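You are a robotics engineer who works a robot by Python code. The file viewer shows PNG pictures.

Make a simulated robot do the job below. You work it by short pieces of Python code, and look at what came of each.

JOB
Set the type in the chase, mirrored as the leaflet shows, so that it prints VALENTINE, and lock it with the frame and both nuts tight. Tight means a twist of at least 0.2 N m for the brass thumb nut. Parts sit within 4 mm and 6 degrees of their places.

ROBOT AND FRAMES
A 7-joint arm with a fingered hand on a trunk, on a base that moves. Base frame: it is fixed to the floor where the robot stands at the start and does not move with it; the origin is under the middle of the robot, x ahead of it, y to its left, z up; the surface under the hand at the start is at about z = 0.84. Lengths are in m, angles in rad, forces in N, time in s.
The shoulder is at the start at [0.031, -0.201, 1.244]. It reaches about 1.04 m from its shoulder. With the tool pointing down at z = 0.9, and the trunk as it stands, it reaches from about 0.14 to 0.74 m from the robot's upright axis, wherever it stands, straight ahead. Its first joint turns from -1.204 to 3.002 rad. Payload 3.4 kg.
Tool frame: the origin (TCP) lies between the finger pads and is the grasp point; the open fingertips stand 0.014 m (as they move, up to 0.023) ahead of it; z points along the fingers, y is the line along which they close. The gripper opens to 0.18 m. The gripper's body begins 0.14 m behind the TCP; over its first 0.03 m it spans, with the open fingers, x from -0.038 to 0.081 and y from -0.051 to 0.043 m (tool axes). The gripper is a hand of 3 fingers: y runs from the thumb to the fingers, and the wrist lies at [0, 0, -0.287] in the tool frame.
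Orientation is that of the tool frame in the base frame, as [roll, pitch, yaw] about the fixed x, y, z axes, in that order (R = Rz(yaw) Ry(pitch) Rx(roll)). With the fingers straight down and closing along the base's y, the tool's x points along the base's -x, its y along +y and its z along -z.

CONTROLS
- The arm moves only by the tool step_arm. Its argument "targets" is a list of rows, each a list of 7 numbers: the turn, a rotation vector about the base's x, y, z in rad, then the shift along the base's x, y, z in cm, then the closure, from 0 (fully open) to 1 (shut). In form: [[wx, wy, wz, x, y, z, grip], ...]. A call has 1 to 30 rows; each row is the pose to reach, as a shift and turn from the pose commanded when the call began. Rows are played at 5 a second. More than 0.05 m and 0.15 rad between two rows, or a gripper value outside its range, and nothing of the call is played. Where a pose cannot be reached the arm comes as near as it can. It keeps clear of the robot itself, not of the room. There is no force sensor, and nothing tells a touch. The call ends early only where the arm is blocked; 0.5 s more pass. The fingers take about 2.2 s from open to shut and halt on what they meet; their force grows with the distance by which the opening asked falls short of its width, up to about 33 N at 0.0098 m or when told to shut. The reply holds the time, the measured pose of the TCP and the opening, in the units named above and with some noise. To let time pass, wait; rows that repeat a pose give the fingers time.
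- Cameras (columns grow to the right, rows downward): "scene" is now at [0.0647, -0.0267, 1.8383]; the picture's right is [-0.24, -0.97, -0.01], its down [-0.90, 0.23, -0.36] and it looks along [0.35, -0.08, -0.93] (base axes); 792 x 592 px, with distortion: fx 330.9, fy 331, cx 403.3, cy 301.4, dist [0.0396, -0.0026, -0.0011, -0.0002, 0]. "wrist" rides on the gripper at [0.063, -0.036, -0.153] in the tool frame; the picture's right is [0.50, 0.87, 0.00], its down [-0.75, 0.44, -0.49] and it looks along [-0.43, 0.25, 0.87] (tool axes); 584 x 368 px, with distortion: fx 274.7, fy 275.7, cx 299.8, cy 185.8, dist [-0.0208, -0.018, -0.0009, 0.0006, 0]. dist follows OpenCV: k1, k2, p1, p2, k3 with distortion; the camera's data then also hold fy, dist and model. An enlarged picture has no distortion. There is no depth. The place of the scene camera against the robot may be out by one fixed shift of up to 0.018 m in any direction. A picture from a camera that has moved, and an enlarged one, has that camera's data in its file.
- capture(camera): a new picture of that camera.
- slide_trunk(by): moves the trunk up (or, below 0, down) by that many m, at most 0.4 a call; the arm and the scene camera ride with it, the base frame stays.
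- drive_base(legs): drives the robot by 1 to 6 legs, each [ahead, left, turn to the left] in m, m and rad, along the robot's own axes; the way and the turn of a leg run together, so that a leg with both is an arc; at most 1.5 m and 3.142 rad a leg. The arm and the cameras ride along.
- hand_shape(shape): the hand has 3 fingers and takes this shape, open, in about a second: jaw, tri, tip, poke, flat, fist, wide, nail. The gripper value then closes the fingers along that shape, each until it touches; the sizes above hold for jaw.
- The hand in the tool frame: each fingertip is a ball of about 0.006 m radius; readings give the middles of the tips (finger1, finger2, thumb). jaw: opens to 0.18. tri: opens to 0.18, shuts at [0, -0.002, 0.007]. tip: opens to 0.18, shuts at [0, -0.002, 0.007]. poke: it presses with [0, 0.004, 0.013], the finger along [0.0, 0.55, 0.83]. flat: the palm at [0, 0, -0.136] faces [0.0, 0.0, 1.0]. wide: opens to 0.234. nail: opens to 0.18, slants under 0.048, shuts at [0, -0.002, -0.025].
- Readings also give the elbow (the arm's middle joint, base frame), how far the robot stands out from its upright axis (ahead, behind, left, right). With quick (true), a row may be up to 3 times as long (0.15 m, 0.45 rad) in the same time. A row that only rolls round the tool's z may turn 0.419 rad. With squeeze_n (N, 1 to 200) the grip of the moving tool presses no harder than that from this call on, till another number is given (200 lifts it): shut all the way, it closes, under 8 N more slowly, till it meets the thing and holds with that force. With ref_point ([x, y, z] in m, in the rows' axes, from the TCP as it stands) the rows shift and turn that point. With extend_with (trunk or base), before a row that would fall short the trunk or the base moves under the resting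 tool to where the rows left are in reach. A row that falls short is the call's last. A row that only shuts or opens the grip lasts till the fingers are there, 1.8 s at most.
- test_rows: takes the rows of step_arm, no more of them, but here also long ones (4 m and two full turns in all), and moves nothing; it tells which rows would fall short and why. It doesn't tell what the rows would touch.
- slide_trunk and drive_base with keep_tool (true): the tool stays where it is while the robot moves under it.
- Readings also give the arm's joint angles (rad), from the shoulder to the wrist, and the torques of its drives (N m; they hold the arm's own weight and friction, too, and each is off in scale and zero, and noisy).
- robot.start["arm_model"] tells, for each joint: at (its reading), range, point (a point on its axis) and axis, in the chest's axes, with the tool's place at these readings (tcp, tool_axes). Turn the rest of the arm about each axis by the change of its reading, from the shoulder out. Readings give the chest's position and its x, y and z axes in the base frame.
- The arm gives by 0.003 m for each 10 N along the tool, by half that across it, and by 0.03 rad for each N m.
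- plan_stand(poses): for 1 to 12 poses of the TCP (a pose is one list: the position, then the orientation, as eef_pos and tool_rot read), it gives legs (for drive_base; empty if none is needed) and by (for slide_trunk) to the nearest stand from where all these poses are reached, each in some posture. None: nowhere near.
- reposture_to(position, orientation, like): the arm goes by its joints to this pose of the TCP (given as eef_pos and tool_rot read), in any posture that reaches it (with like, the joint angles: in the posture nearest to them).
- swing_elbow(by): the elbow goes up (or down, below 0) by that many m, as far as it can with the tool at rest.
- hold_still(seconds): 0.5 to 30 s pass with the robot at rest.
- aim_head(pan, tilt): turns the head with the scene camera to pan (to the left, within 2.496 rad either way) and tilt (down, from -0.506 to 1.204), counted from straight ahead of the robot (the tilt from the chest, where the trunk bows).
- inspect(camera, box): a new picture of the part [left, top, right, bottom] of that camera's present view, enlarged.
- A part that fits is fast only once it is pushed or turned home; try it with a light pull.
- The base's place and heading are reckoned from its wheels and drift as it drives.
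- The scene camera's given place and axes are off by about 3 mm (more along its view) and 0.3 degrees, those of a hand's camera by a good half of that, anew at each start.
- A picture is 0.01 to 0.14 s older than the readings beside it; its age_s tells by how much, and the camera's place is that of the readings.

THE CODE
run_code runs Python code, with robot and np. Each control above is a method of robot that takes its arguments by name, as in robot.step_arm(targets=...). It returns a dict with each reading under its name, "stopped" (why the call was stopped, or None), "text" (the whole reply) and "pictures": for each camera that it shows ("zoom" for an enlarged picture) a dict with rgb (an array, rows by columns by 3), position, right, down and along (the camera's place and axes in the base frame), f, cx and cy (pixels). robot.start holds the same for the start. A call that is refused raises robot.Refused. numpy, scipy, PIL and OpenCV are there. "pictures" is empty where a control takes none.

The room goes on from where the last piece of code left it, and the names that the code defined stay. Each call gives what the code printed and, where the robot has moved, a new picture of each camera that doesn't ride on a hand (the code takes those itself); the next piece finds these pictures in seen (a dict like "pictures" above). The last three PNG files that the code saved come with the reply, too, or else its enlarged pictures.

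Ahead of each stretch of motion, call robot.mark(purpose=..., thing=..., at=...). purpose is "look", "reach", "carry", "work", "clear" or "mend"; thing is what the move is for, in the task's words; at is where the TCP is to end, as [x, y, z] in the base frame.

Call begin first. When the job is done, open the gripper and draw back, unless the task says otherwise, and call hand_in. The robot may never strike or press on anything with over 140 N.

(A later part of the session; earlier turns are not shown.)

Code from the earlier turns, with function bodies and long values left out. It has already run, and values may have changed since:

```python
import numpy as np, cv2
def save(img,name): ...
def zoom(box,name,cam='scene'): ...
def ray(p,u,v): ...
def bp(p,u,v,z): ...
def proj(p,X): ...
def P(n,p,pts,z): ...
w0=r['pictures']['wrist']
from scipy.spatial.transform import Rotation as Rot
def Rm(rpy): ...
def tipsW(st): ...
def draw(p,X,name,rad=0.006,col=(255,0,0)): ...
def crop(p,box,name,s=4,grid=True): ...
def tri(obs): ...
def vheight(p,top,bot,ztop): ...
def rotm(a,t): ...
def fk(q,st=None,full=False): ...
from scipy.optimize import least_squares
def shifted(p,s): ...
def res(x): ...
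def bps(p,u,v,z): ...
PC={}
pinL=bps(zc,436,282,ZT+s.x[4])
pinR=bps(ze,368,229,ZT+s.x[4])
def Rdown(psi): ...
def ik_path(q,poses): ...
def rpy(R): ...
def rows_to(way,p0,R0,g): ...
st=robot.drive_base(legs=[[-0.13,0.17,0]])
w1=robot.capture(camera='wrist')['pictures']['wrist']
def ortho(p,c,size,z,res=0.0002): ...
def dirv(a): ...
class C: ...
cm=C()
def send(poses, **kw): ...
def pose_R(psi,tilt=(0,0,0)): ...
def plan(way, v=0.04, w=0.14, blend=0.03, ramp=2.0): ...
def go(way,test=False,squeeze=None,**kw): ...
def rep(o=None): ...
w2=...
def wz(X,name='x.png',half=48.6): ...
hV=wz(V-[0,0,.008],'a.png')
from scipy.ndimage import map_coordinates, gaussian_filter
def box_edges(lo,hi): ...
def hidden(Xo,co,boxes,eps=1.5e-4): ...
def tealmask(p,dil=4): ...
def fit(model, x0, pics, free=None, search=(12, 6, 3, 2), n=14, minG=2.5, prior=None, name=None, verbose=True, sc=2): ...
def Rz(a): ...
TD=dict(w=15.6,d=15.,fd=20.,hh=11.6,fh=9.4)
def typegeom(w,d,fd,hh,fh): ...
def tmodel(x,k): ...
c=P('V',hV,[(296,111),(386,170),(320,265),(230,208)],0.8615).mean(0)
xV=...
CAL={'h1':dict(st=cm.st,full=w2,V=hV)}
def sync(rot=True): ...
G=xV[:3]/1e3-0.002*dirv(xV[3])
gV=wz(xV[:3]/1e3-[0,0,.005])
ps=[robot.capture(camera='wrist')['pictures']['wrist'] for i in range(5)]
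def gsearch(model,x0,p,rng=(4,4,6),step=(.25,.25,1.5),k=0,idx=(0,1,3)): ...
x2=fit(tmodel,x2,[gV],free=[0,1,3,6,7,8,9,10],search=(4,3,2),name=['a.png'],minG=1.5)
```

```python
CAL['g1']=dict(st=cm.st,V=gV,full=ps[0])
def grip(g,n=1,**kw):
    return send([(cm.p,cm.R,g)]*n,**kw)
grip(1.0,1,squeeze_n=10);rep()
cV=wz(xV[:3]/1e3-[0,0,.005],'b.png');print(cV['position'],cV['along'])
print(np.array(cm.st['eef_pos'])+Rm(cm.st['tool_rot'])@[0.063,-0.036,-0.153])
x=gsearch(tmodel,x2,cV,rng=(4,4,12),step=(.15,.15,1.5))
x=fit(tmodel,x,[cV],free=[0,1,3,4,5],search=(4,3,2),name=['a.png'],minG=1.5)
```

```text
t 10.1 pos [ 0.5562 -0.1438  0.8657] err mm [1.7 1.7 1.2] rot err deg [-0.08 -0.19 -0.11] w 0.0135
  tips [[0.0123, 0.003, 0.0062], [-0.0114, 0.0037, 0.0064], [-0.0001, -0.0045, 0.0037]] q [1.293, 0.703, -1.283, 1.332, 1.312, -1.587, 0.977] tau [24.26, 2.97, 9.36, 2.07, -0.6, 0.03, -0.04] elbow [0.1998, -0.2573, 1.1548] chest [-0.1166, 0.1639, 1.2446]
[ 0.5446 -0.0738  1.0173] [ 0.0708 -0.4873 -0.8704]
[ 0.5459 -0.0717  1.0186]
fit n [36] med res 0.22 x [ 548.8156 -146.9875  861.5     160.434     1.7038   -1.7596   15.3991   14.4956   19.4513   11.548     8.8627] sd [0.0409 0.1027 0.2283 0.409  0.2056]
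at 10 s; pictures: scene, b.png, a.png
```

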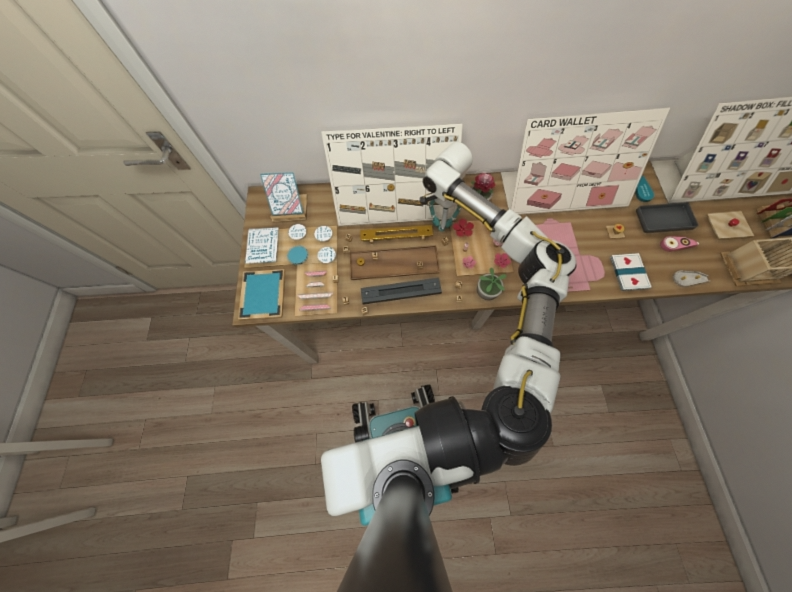

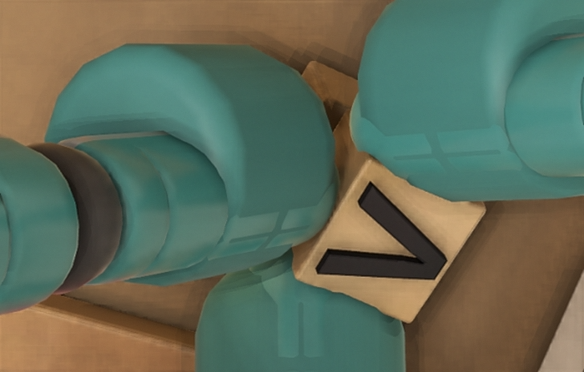

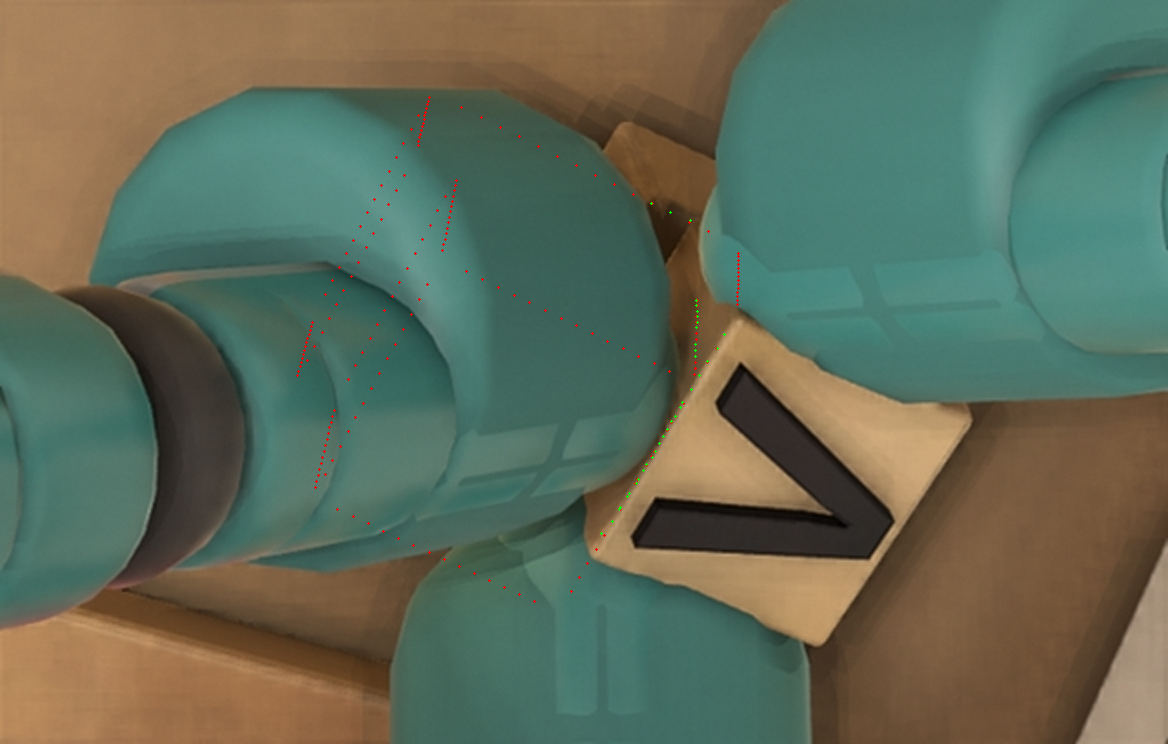

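```python
c=P('V',cV,[(369,157),(486,208),(410,323),(296,277)],0.8615).mean(0)
x=x2.copy();x[:3]=c*1e3;x[3]=160
x=gsearch(tmodel,x,cV,rng=(1.5,1.5,6),step=(.1,.1,1))
x=fit(tmodel,x,[cV],free=[0,1,3],search=(4,3,2),name=['a.png'],minG=1.5)
def intool(X,st=None):
    st=st or cm.st;return Rm(st['tool_rot']).T@(np.array(X)-st['eef_pos'])
print('type top centre in tool',intool(x[:3]/1e3))
xVc=x
ctr=(pinL+pinR)/2;ax=(pinL-pinR)/np.linalg.norm(pinL-pinR)
for s_,psi in [(-.064,-5.8),(0,-5.8),(.064,-5.8),(.064,-20)]:
    Xp=ctr+ax*s_
    print(s_,psi);go([((cm.p[0],cm.p[1],.93),60,1),((Xp[0],Xp[1],.93),psi,1),((Xp[0],Xp[1],.87),psi,1)],test=True)
Xp=PC['T'][0];go([((cm.p[0],cm.p[1],.93),60,1),((Xp[0],Xp[1],.93),-2.5,1),((Xp[0],Xp[1],.87),-2.5,1)],test=True)
Xp=PC['A'][0];go([((cm.p[0],cm.p[1],.93),60,1),((Xp[0],Xp[1],.93),-15,1),((Xp[0],Xp[1],.87),-15,1)],test=True)
```

```text
V mean [ 0.5636 -0.1475  0.8615]
    [ 0.5599 -0.1382  0.8615] len 0.0135 ang -17.0
    [ 0.5728 -0.1422  0.8615] len 0.0155 ang -110.8
    [ 0.5673 -0.1566  0.8615] len 0.0134 ang 163.6
    [ 0.5544 -0.1529  0.8615] len 0.0156 ang 69.4
fit n [48] med res 0.62 x [ 563.7378 -148.6201  861.5     159.7507    0.        0.       15.3991   14.4956   19.4513   11.548     8.8627] sd [0.0289 0.0753 0.228 ]
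type top centre in tool [-0.0016  0.0088  0.0042]
-0.064 -5.8
13 rows: every row is in reach
fingertips at the last pose, as now bent (base frame): [[0.36, -0.017, 0.865], [0.337, -0.016, 0.865], [0.349, -0.008, 0.867]]
0 -5.8
13 rows: every row is in reach
fingertips at the last pose, as now bent (base frame): [[0.367, 0.047, 0.865], [0.344, 0.048, 0.865], [0.356, 0.056, 0.867]]
0.064 -5.8
13 rows: every row is in reach
fingertips at the last pose, as now bent (base frame): [[0.373, 0.11, 0.865], [0.35, 0.112, 0.865], [0.362, 0.119, 0.867]]
0.064 -20
15 rows: would fall short: row 13, 14, 15 (row 13: joint 3, 7 at its end (1 is at the shoulder); short by 0.018 m and 0.07 rad; another posture of the arm reaches the last pose; with extend_with the robot looks for a place from which the rows are in reach)
fingertips at the last pose, as now bent (base frame): [[0.372, 0.108, 0.865], [0.35, 0.114, 0.865], [0.363, 0.119, 0.867]]
16 rows: every row is in reach
fingertips at the last pose, as now bent (base frame): [[0.377, 0.227, 0.865], [0.354, 0.227, 0.865], [0.365, 0.236, 0.867]]
14 rows: every row is in reach
fingertips at the last pose, as now bent (base frame): [[0.292, -0.129, 0.865], [0.27, -0.124, 0.865], [0.283, -0.118, 0.867]]
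at 10 s; pictures: scene, a.png
```

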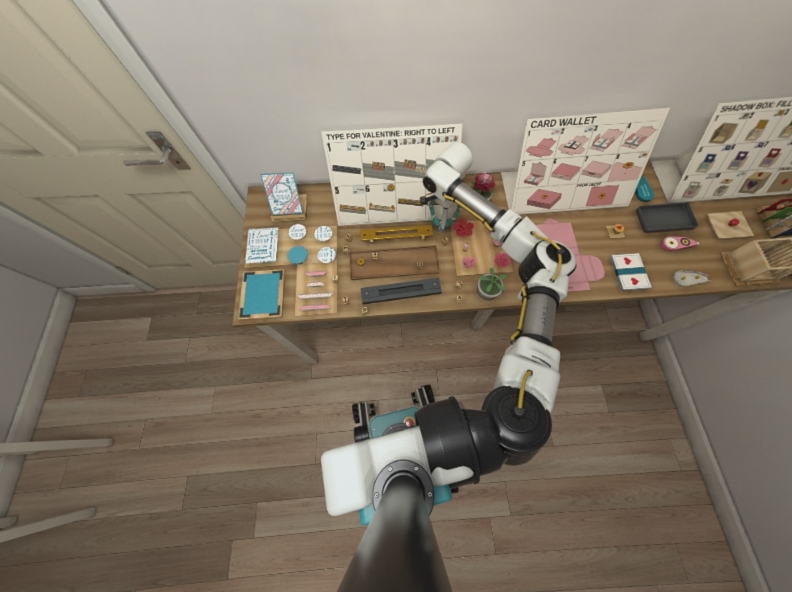

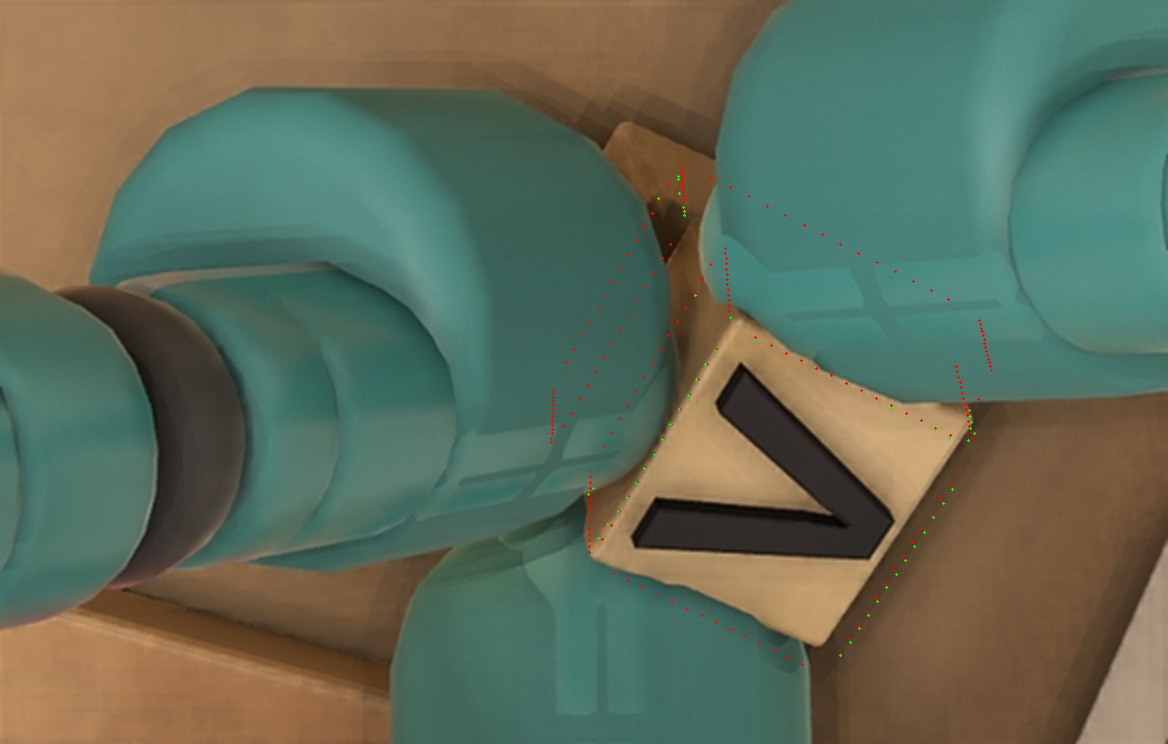

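```python
def draw2(p,X,name,rad=0.006,sc=2):
    im=cv2.resize(p['rgb'],None,fx=sc,fy=sc,interpolation=cv2.INTER_CUBIC)
    for x in np.atleast_2d(X):
        d=x-p['position'];d/=np.linalg.norm(d);a=np.cross(d,[1,0,0]);a/=np.linalg.norm(a);b=np.cross(d,a)
        t=np.linspace(0,2*np.pi,60)[:,None];uv=(proj(p,x+rad*(a*np.cos(t)+b*np.sin(t)))+.5)*sc-.5
        cv2.polylines(im,[uv.round().astype(np.int32)],True,(255,0,0),1)
    save(im,name)
draw2(gV,tipsW(CAL['g1']['st']),'a.png');draw2(cV,tipsW(cm.st),'b.png')
w,d,fd,hh,fh=x2[6:]
O=np.array([[d/2,-w/2,0],[-d/2,-w/2,0],[-d/2,w/2,0],[d/2,w/2,0],[fd/2,-w/2,-hh-fh]])/1e3
I=np.array([(737,315),(971,418),(821,646),(594,555),(625,120)])/2
def rs(y):
    R,t,_,_=tmodel(np.r_[y,x2[6:]],0);return (proj(cV,O@R.T+t)-I).ravel()
so=least_squares(rs,xVc[:6]);print(so.x,so.fun)
for k in ['g1','h1']:
    s_=CAL[k]['st'];p=CAL[k]['V'];R=Rm(s_['tool_rot']);print(R.T@(p['position']-s_['eef_pos']),R.T@p['along'],R.T@p['right'])
R=Rm(cm.st['tool_rot']);print(R.T@(cV['position']-cm.st['eef_pos']))
R=Rm(robot.start['tool_rot']);print(R.T@(w0['position']-robot.start['eef_pos']),R.T@w0['along'])
R=Rm(st['tool_rot']);print(R.T@(w1['position']-st['eef_pos']),R.T@w1['along'])
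```

```text
[ 563.5933 -147.2083  862.2155  159.0414    4.3873   10.6001] [ 0.5052  0.6632  1.0705 -0.4117  0.2367 -1.0183 -1.8742 -0.0964  0.0469  0.845 ]
[ 0.0607 -0.0364 -0.1517] [-0.4257  0.2445  0.8713] [0.5005 0.8657 0.0015]
[ 0.0632 -0.0353 -0.1525] [-0.4257  0.2491  0.87  ] [ 0.501   0.8655 -0.0026]
[ 0.0606 -0.0364 -0.1517]
[ 0.0645 -0.0369 -0.1536] [-0.4266  0.2444  0.8708]
[ 0.0631 -0.0368 -0.1529] [-0.4274  0.2443  0.8705]
at 10 s; pictures: a.png, b.png
```

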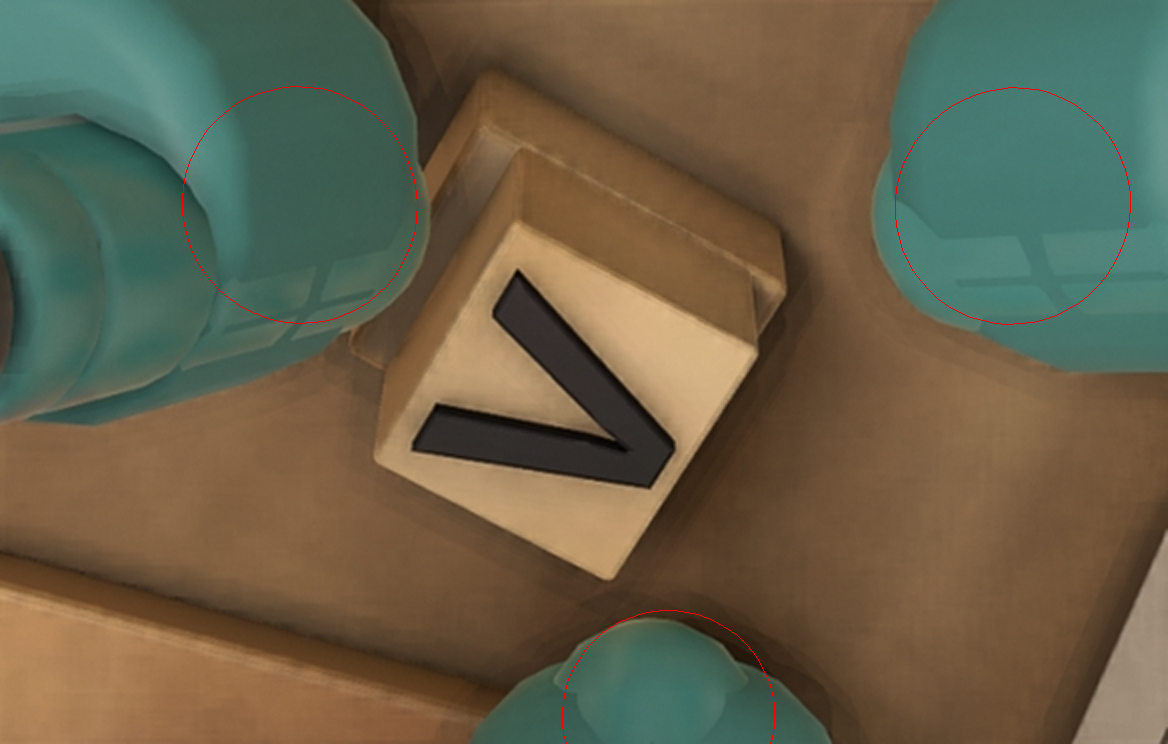

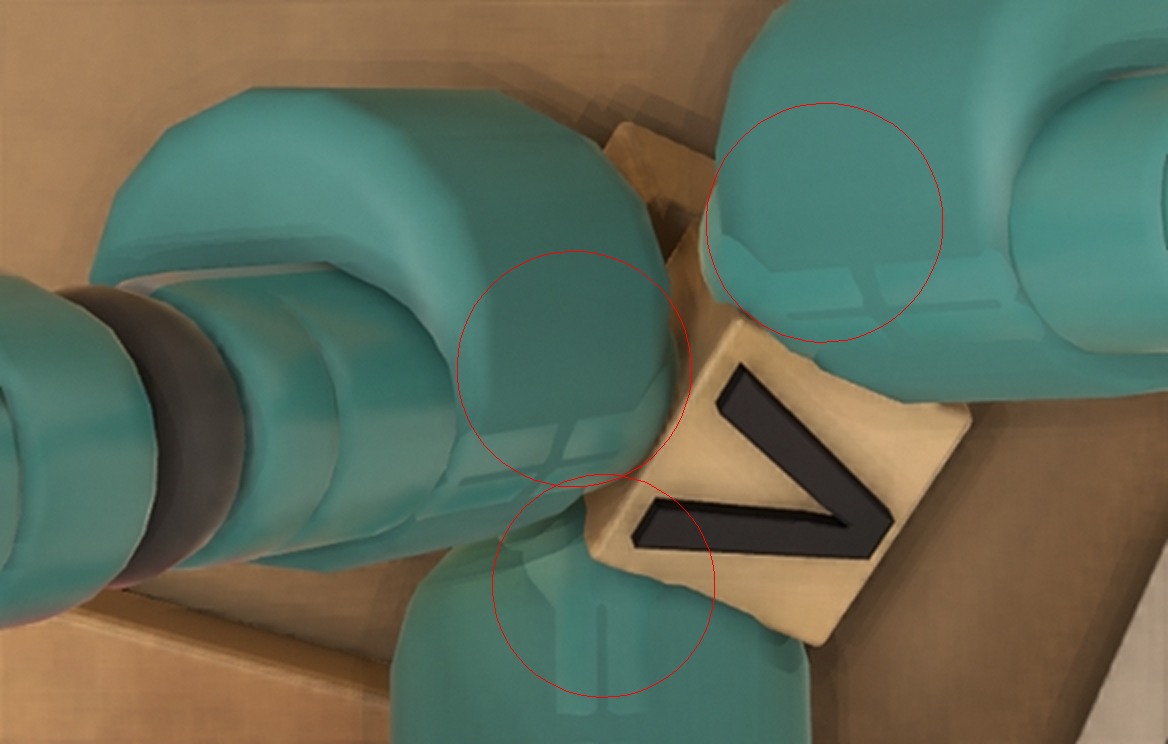

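```python
robot.mark(purpose='mend',thing='type V',at=[0.561,-0.146,0.865])
send([(cm.p+[0.001,0,0],cm.R,0.92),(cm.p+[0.003,-0.001,0],cm.R,0.855),(cm.p+[0.004,-0.0015,0],cm.R,0.855)]);rep()
CT=dict(pos=np.array([0.0611,-0.0362,-0.1515]),right=np.array([0.5006,0.8657,0.0]),along=np.array([-0.4265,0.2455,0.8706]))
CT['right']-=CT['along']*(CT['right']@CT['along']);CT['right']/=np.linalg.norm(CT['right']);CT['along']/=np.linalg.norm(CT['along']);CT['down']=np.cross(CT['along'],CT['right'])
def toolpose(p):
    # tool pose consistent with this wrist picture's camera data
    A=np.c_[p['right'],p['down'],p['along']];B=np.c_[CT['right'],CT['down'],CT['along']]
    R=Rot.from_matrix(A@B.T).as_matrix();return p['position']-R@CT['pos'],R
def findtype(p,c,up,name='a.png',rng=(5,5,9),free=[0,1,3],z=861.5):
    x=np.r_[c[0]*1e3,c[1]*1e3,z,up,0,0,TDv]
    x=gsearch(tmodel,x,p,rng=rng,step=(.15,.15,1.5))
    return fit(tmodel,x,[p],free=free,search=(4,3,2),name=[name],minG=1.5)
TDv=[15.45,14.55,19.5,11.5,9.0]
p=wz(np.array([.559,-.146,.856]),'b.png');x=findtype(p,(.559,-.146),159)
tp,tR=toolpose(p);print(tp,tR.T@(x[:3]/1e3-tp))
```

```text
t 11.4 pos [ 0.561  -0.147   0.8663] err mm [ 2.5 -0.   1.8] rot err deg [-0.08 -0.19 -0.11] w 0.0278
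  tips [[0.0168, 0.0085, 0.007], [-0.0165, 0.0092, 0.0071], [0.0005, -0.0181, 0.0064]] q [1.297, 0.693, -1.283, 1.306, 1.312, -1.587, 0.962] tau [24.44, 2.83, 9.27, 2.21, -0.69, 0.09, 0.0] elbow [0.203, -0.255, 1.1602] chest [-0.1166, 0.1639, 1.2446]
fit n [176] med res 0.33 x [ 562.9724 -146.6027  861.5     159.052     0.        0.       15.45     14.55     19.5      11.5       9.    ] sd [0.0083 0.0147 0.0942]
[ 0.5611 -0.1456  0.8664] [-0.0002  0.0021  0.0049]
at 11 s; pictures: scene, b.png, a.png
```

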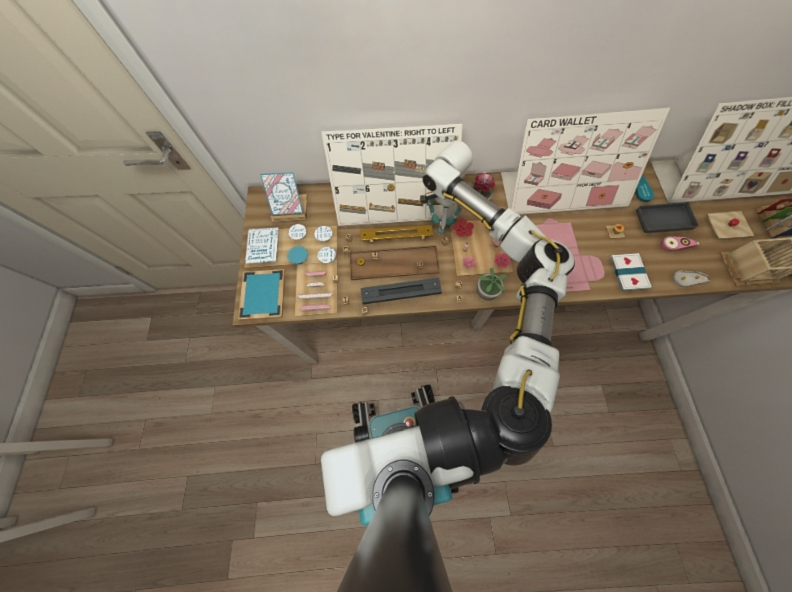

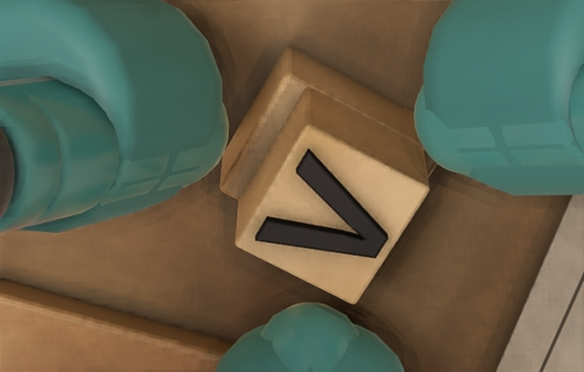

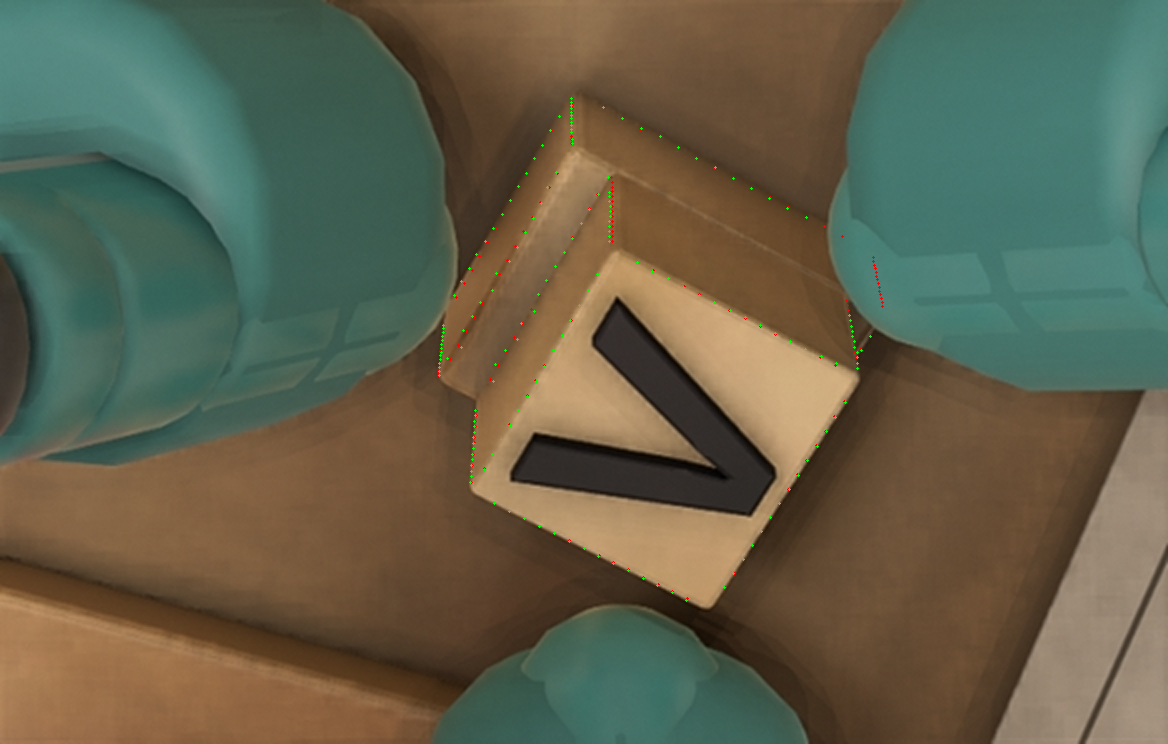

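```python
xV=x
def gw(w): return 1-w/0.18
grip(gw(0.013),2,squeeze_n=10);rep()
p=wz(xV[:3]/1e3-[0,0,.005],'b.png');x=findtype(p,xV[:3]/1e3,159,rng=(3,3,9),free=[0,1,3,4,5])
tp,tR=toolpose(p);print(tp,tR.T@(x[:3]/1e3-tp))
```

```text
t 13.2 pos [ 0.5606 -0.1466  0.8666] err mm [2.1 0.4 2.1] rot err deg [-0.08 -0.19 -0.11] w 0.0172
  tips [[0.012, 0.0039, 0.005], [-0.0109, 0.0029, 0.0065], [0.0, -0.0062, 0.0033]] q [1.297, 0.695, -1.283, 1.311, 1.312, -1.587, 0.963] tau [24.28, 2.84, 9.31, 2.02, -0.63, 0.05, -0.03] elbow [0.203, -0.255, 1.1602] chest [-0.1166, 0.1639, 1.2446]
fit n [45] med res 0.38 x [ 566.1127 -146.4494  861.5     164.4245   -0.3158    1.1712   15.45     14.55     19.5      11.5       9.    ] sd [0.1473 0.0825 0.747  0.4852 0.2818]
[ 0.5606 -0.1452  0.8667] [0.0008 0.0056 0.0053]
at 13 s; pictures: scene, b.png, a.png
```

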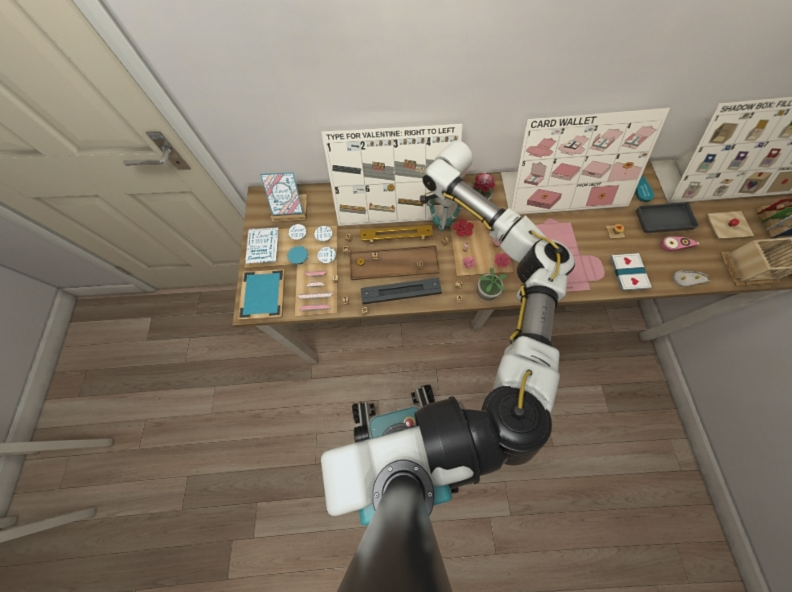

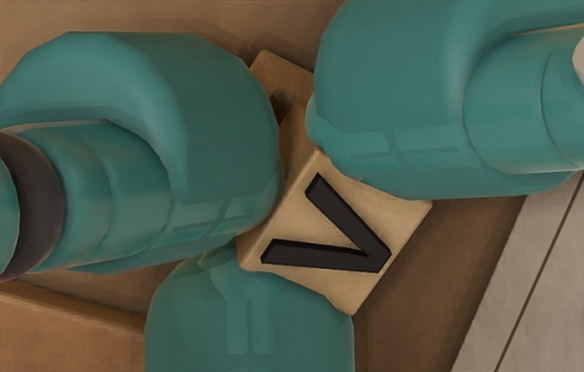

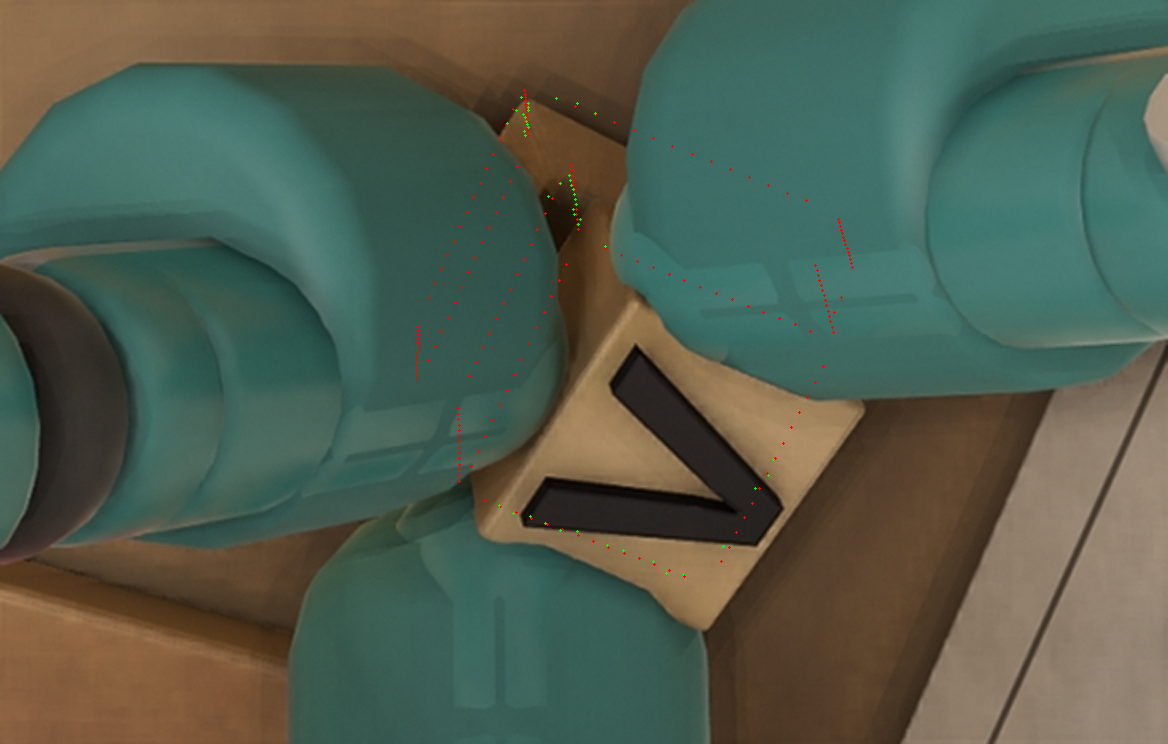

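```python
cV2=p
grip(gw(0.027),2);rep()
p=wz(xV[:3]/1e3-[0,0,.005],'b.png');x=findtype(p,xV[:3]/1e3+0.003*dirv(-21),159,rng=(5,5,9))
tp,tR=toolpose(p);print(tp,tR.T@(x[:3]/1e3-tp))
```

```text
t 14.7 pos [ 0.5606 -0.1465  0.8666] err mm [2.1 0.5 2.1] rot err deg [-0.08 -0.19 -0.11] w 0.0271
  tips [[0.0171, 0.0094, 0.0076], [-0.0171, 0.0087, 0.0069], [0.0, -0.0186, 0.0076]] q [1.297, 0.695, -1.283, 1.311, 1.312, -1.587, 0.963] tau [24.33, 3.12, 9.38, 2.0, -0.64, 0.04, -0.05] elbow [0.203, -0.255, 1.1602] chest [-0.1166, 0.1639, 1.2446]
fit n [172] med res 0.37 x [ 564.6675 -147.3573  861.5     157.809     0.        0.       15.45     14.55     19.5      11.5       9.    ] sd [0.0083 0.0169 0.1008]
[ 0.5606 -0.1452  0.8667] [-0.0005  0.0045  0.0052]
at 15 s; pictures: scene, b.png, a.png
```

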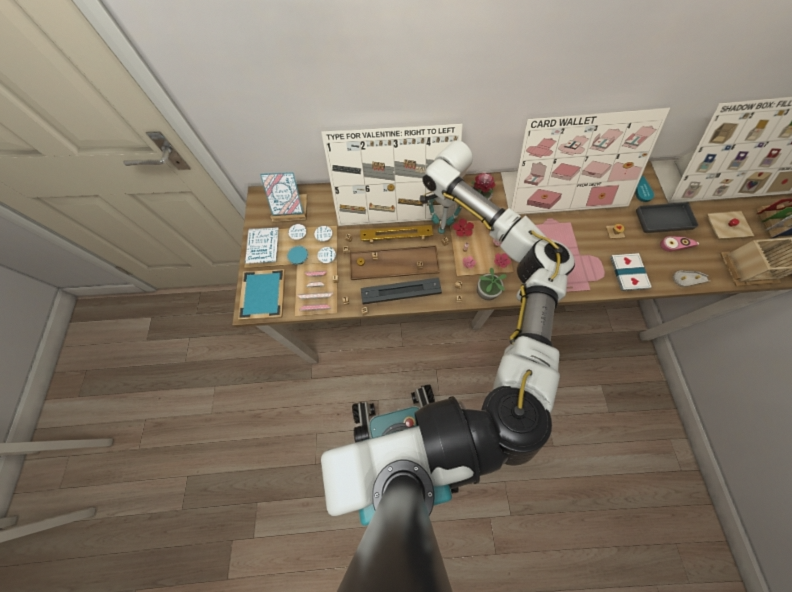

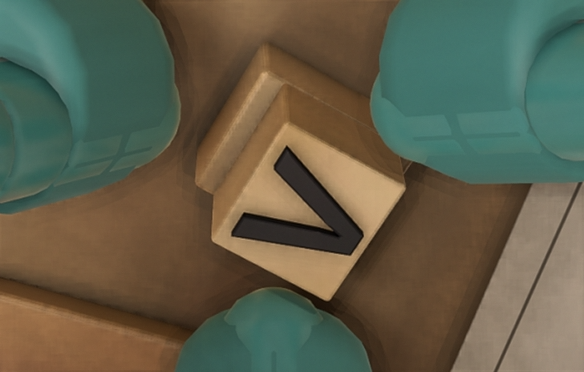

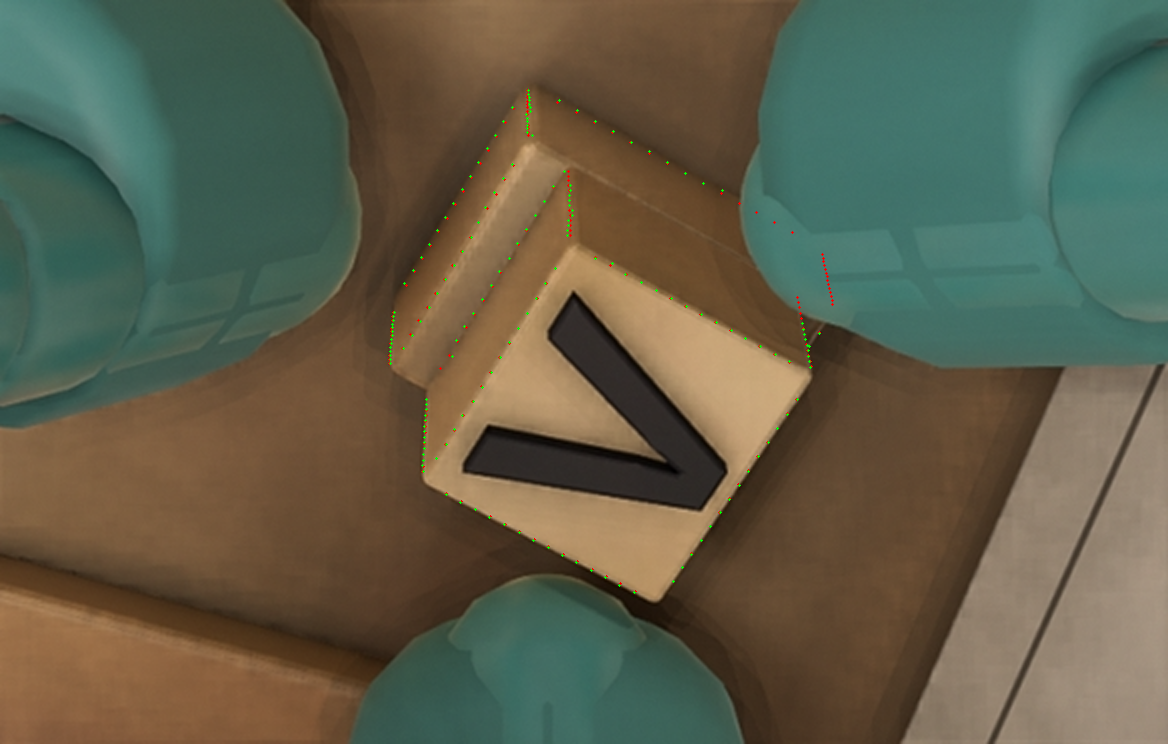

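```python
xV=x;pV=p
grip(gw(0.013),2,squeeze_n=3.5);rep()
p=wz(xV[:3]/1e3-[0,0,.005],'b.png');x=findtype(p,xV[:3]/1e3,158,rng=(3,3,9),free=[0,1,3,4,5])
tp,tR=toolpose(p);print(tp,tR.T@(x[:3]/1e3-tp))
```

```text
t 16.0 pos [ 0.5606 -0.1465  0.8666] err mm [2.1 0.5 2.1] rot err deg [-0.08 -0.19 -0.11] w 0.0168
  tips [[0.0138, 0.0063, 0.0072], [-0.0122, 0.0052, 0.0064], [0.0004, -0.0111, 0.0056]] q [1.297, 0.695, -1.283, 1.311, 1.312, -1.587, 0.963] tau [24.4, 3.07, 9.37, 1.93, -0.65, 0.0, -0.04] elbow [0.203, -0.255, 1.1602] chest [-0.1166, 0.1639, 1.2446]
fit n [82] med res 0.50 x [ 563.2377 -146.3759  861.5     155.1812    0.2932    0.0122   15.45     14.55     19.5      11.5       9.    ] sd [0.0215 0.0309 0.2064 0.1629 0.18  ]
[ 0.5606 -0.1452  0.8667] [-0.0002  0.0029  0.0052]
at 16 s; pictures: scene, b.png, a.png
```

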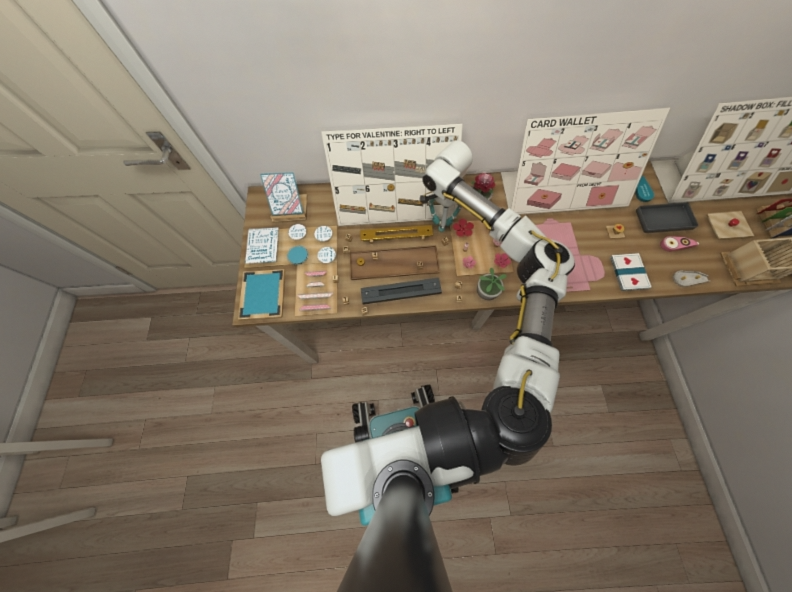

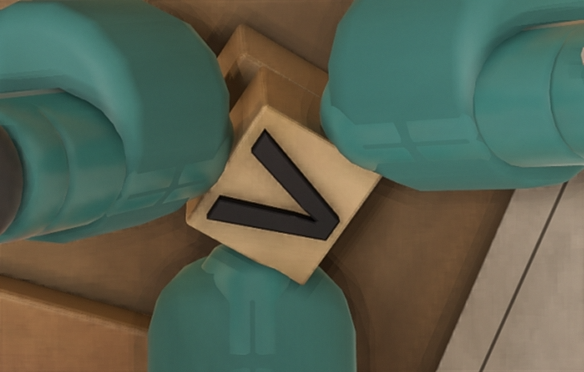

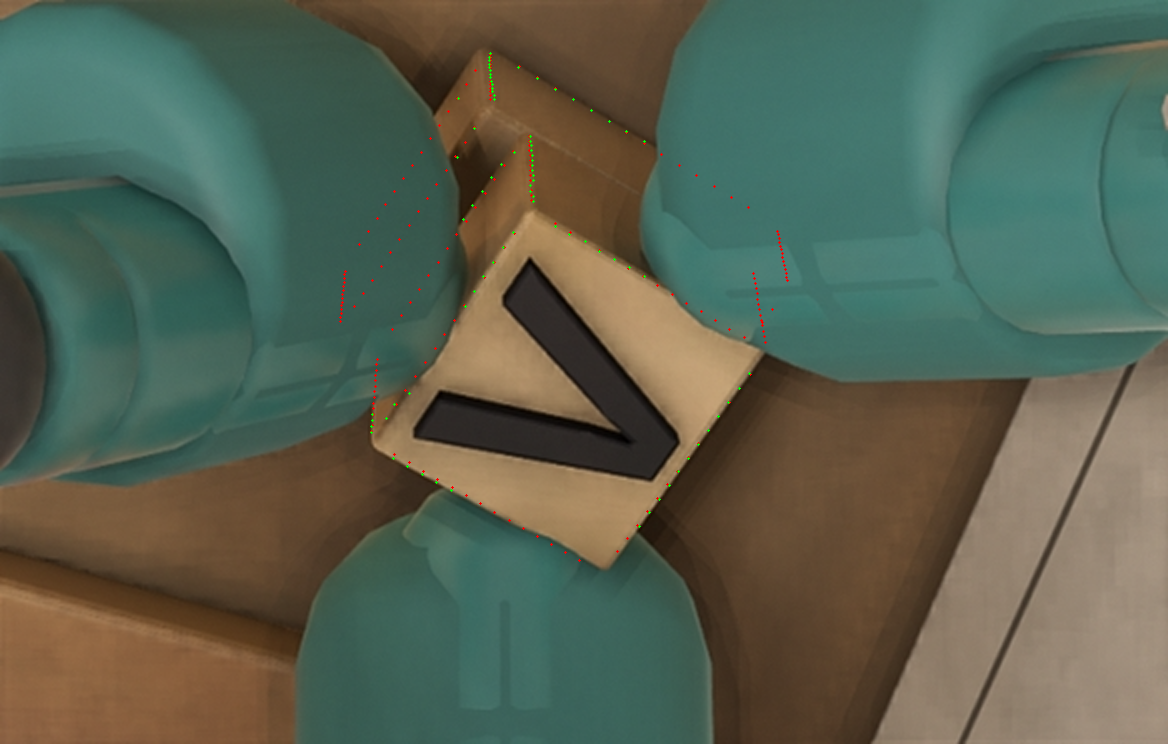

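```python
def go2(way,**kw):
    return go(way,**kw)
off=tR.T@(x[:3]/1e3-tp);dpsi=x[3]-cm.psi
psi=354.2-dpsi
T=ctr-0.063*ax-Rdown(psi)@off;T[2]=0.897
robot.mark(purpose='carry',thing='type V',at=[float(T[0]),float(T[1]),0.872])
g=cm.g
way=[(cm.p+[0,0,.04],cm.psi,g),((0.5,-0.11,0.93),cm.psi+50,g),((T[0]+.01,T[1]-.005,0.925),psi-8,g),(T,psi,g)]
if go(way,test=True):
    go(way,blend=0.02);rep()
    full=robot.capture(camera='wrist')['pictures']['wrist'];save(full['rgb'],'c.png')
    tp,tR=toolpose(full);c=tp+tR@off
    p=wz(c-[0,0,.008],'b.png');x=findtype(p,c,-5.8,rng=(3,3,9),free=[0,1,3,4,5],z=c[2]*1e3);print(tR.T@(x[:3]/1e3-tp))
```

```text
28 rows: every row is in reach
fingertips at the last pose, as now bent (base frame): [[0.345, -0.026, 0.891], [0.347, 0.0, 0.891], [0.363, -0.013, 0.892]]
t 22.1 pos [ 0.3505 -0.011   0.8989] err mm [-0.3  1.7  1.9] rot err deg [ 0.3   0.31 -0.07] w 0.0158
  tips [[0.013, 0.0073, 0.0069], [-0.0126, 0.006, 0.0073], [0.0004, -0.0111, 0.0056]] q [1.325, 0.916, -1.401, 2.206, 1.403, -1.627, -1.817] tau [17.0, 3.09, 9.32, 1.66, -0.76, 0.09, -0.06] elbow [0.1525, -0.3171, 1.1739] chest [-0.1166, 0.1629, 1.2423]
fit n [76] med res 0.28 x [347.0101 -12.7266 895.4581  -4.5032  -0.1542  -1.3839  15.45    14.55    19.5     11.5      9.    ] sd [0.0169 0.0309 0.1634 0.152  0.1296]
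[-0.0003  0.0033  0.0052]
at 22 s; pictures: scene, c.png, b.png, a.png
```

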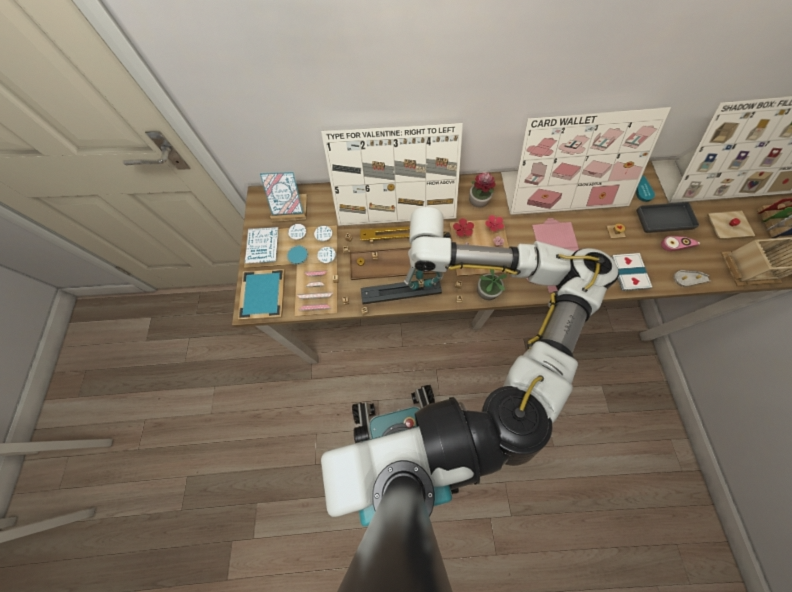

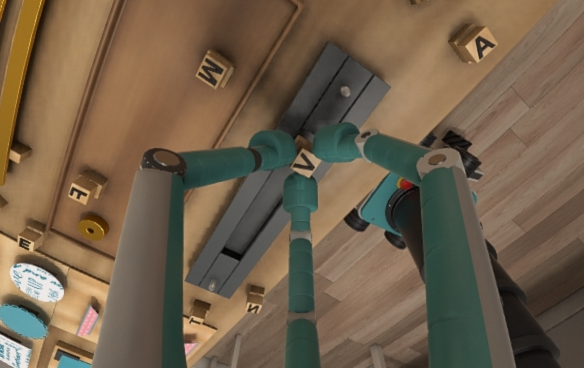

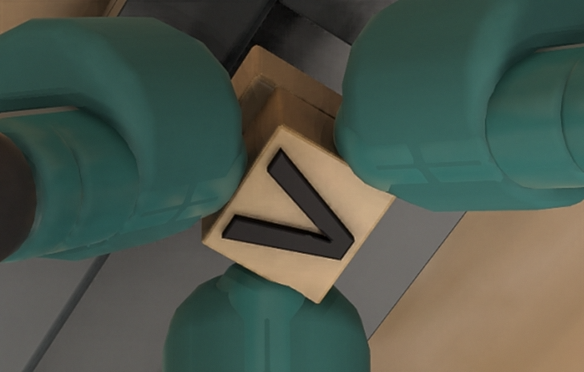

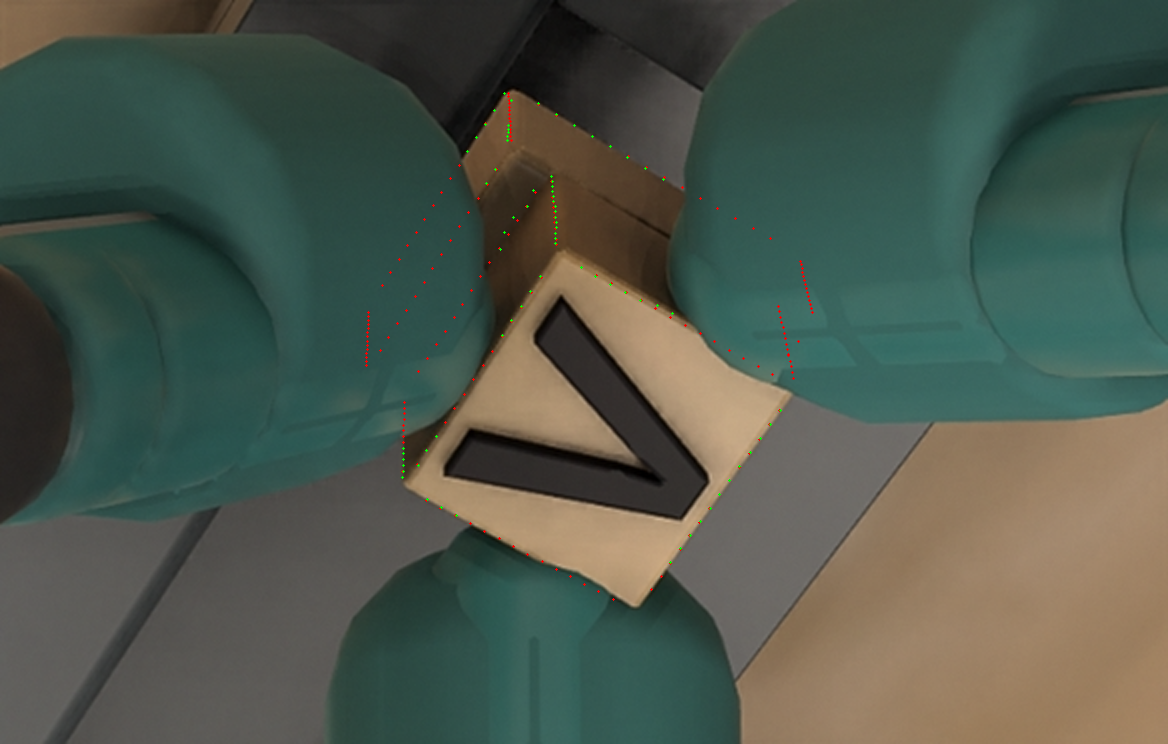

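```python
xh=x;ph=p
H1={'full':full,'V':ph}
H1['r']=zoom([285,35,405,135],'a.png','wrist');H1['l']=zoom([180,235,277,300],'b.png','wrist');H1['m']=zoom([205,170,302,240],'c.png','wrist')
for n,b in dict(A=[430,15,527,76],M=[165,38,262,99],F=[45,160,142,250],TN=[180,280,277,341],r2=[290,38,387,99],r3=[275,80,372,141]).items(): H1[n]=zoom(b,'x.png','wrist')
save(H1['r']['rgb'],'a.png');save(H1['l']['rgb'],'b.png');save(H1['m']['rgb'],'c.png')
```

```text
at 22 s; pictures: a.png, b.png, c.png
```

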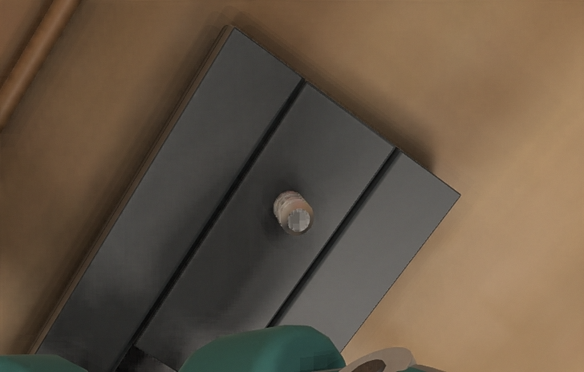

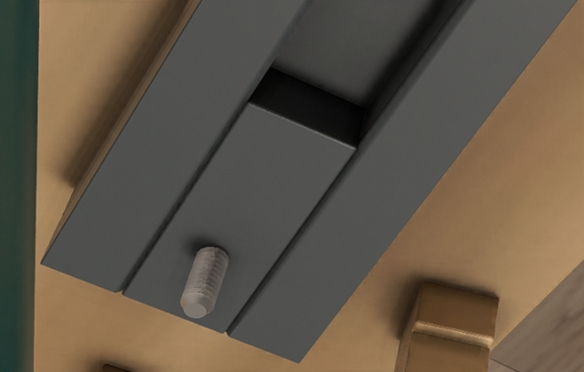

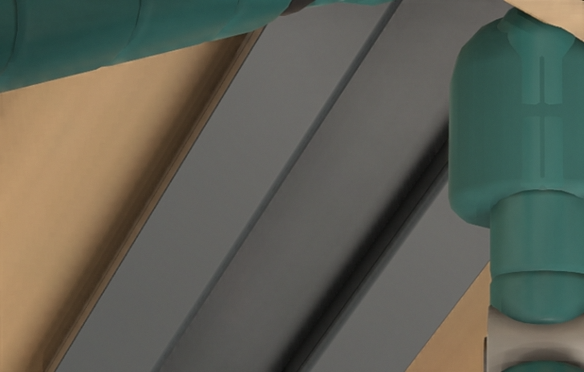

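```python
zc0=0.857
a=P('R end',H1['r'],[(232,26),(460,194)],zc0);b=P('L end',H1['l'],[(42,264),(300,363)],zc0)
P('slot L',H1['l'],[(249,103),(355,149)],zc0);P('groove',H1['r'],[(301,77),(307,81),(395,146),(401,150)],zc0)
P('studs',H1['r'],[(298.5,220)],zc0+.0115);P('studs',H1['l'],[(194,305)],zc0+.0115)
print('stud h',vheight(H1['l'],(194,305),(214,257),zc0+.0115),'slot depth',vheight(H1['l'],(249,103),(272,67),zc0))
def cmodel(x,k):
    # x,y,z,yaw,rx,ry, L,W,sl,sw,ch
    L,W,sl,sw,ch=np.array(x[6:11])/1e3;E=[]
    def seg(a,b,n=1):
        a=np.array(a,float);b=np.array(b,float)
        for i in range(n): E.append((a+(b-a)*i/n,a+(b-a)*(i+1)/n))
    for s in(-1,1):
        seg((s*W/2,-L/2,0),(s*W/2,L/2,0),8);seg((s*(sw/2+ch),-L/2,0),(s*(sw/2+ch),L/2,0),8)
        seg((-W/2,s*L/2,0),(W/2,s*L/2,0),2);seg((-sw/2,s*sl/2,0),(sw/2,s*sl/2,0))
        for s2 in(-1,1): seg((s2*sw/2,s*sl/2,0),(s2*sw/2,s*L/2,0),2)
    return Rot.from_rotvec(np.radians([x[4],x[5],0])).as_matrix()@Rz(x[3]),np.array(x[:3])/1e3,E,[]
c=(a.mean(0)+b.mean(0))/2;d=b.mean(0)-a.mean(0);print(c,np.linalg.norm(d),np.degrees(np.arctan2(d[1],d[0])))
xc=fit(cmodel,np.r_[c*1e3,np.degrees(np.arctan2(d[1],d[0]))-90,0,0,np.linalg.norm(d)*1e3,51,144.5,20.3,1.0],[H1['l'],H1['r3'],H1['m'],H1['r2'],ph],free=[0,1,3,4,5,6,7,8,9,10],search=(5,3,2),name=['a.png','b.png','c.png'],minG=1.5)
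```

```text
R end mean [ 0.3385 -0.0768  0.857 ]
    [ 0.3641 -0.0792  0.857 ] len 0.0515 ang 174.8
    [ 0.3129 -0.0745  0.857 ] len 0.0515 ang -5.2
L end mean [0.3622 0.1796 0.857 ]
    [0.3877 0.1772 0.857 ] len 0.0512 ang 174.8
    [0.3367 0.1819 0.857 ] len 0.0512 ang -5.2
slot L mean [0.3571 0.1237 0.857 ]
    [0.367  0.1228 0.857 ] len 0.0198 ang 174.4
    [0.3472 0.1247 0.857 ] len 0.0198 ang -5.6
groove mean [ 0.3382 -0.0768  0.857 ]
    [ 0.3494 -0.0778  0.857 ] len 0.0013 ang 177.2
    [ 0.3482 -0.0777  0.857 ] len 0.0199 ang 174.7
    [ 0.3283 -0.0759  0.857 ] len 0.0014 ang 177.1
    [ 0.327  -0.0758  0.857 ] len 0.0225 ang -5.0
studs mean [ 0.3398 -0.0582  0.8685]
studs mean [0.3612 0.1605 0.8685]
stud h (np.float64(0.010677920698688115), np.float64(0.0006160557917630876), array([0.3612, 0.1605, 0.8685])) slot depth (np.float64(0.00947824910836692), np.float64(0.0016756174787491815), array([0.367 , 0.1228, 0.857 ]))
[0.3504 0.0514 0.857 ] 0.25747160498733423 84.72251025970455
fit n [234, 100, 105, 90, 32] med res 0.36 x [350.3444  51.3011 857.      -5.3236   0.1189   0.0521 257.1703  51.1698 144.6181  20.2434   1.4263] sd [0.0088 0.0309 0.0061 0.0258 0.0972 0.0691 0.0256 0.0681 0.0242 0.0158]
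at 22 s; pictures: a.png, b.png, c.png
```

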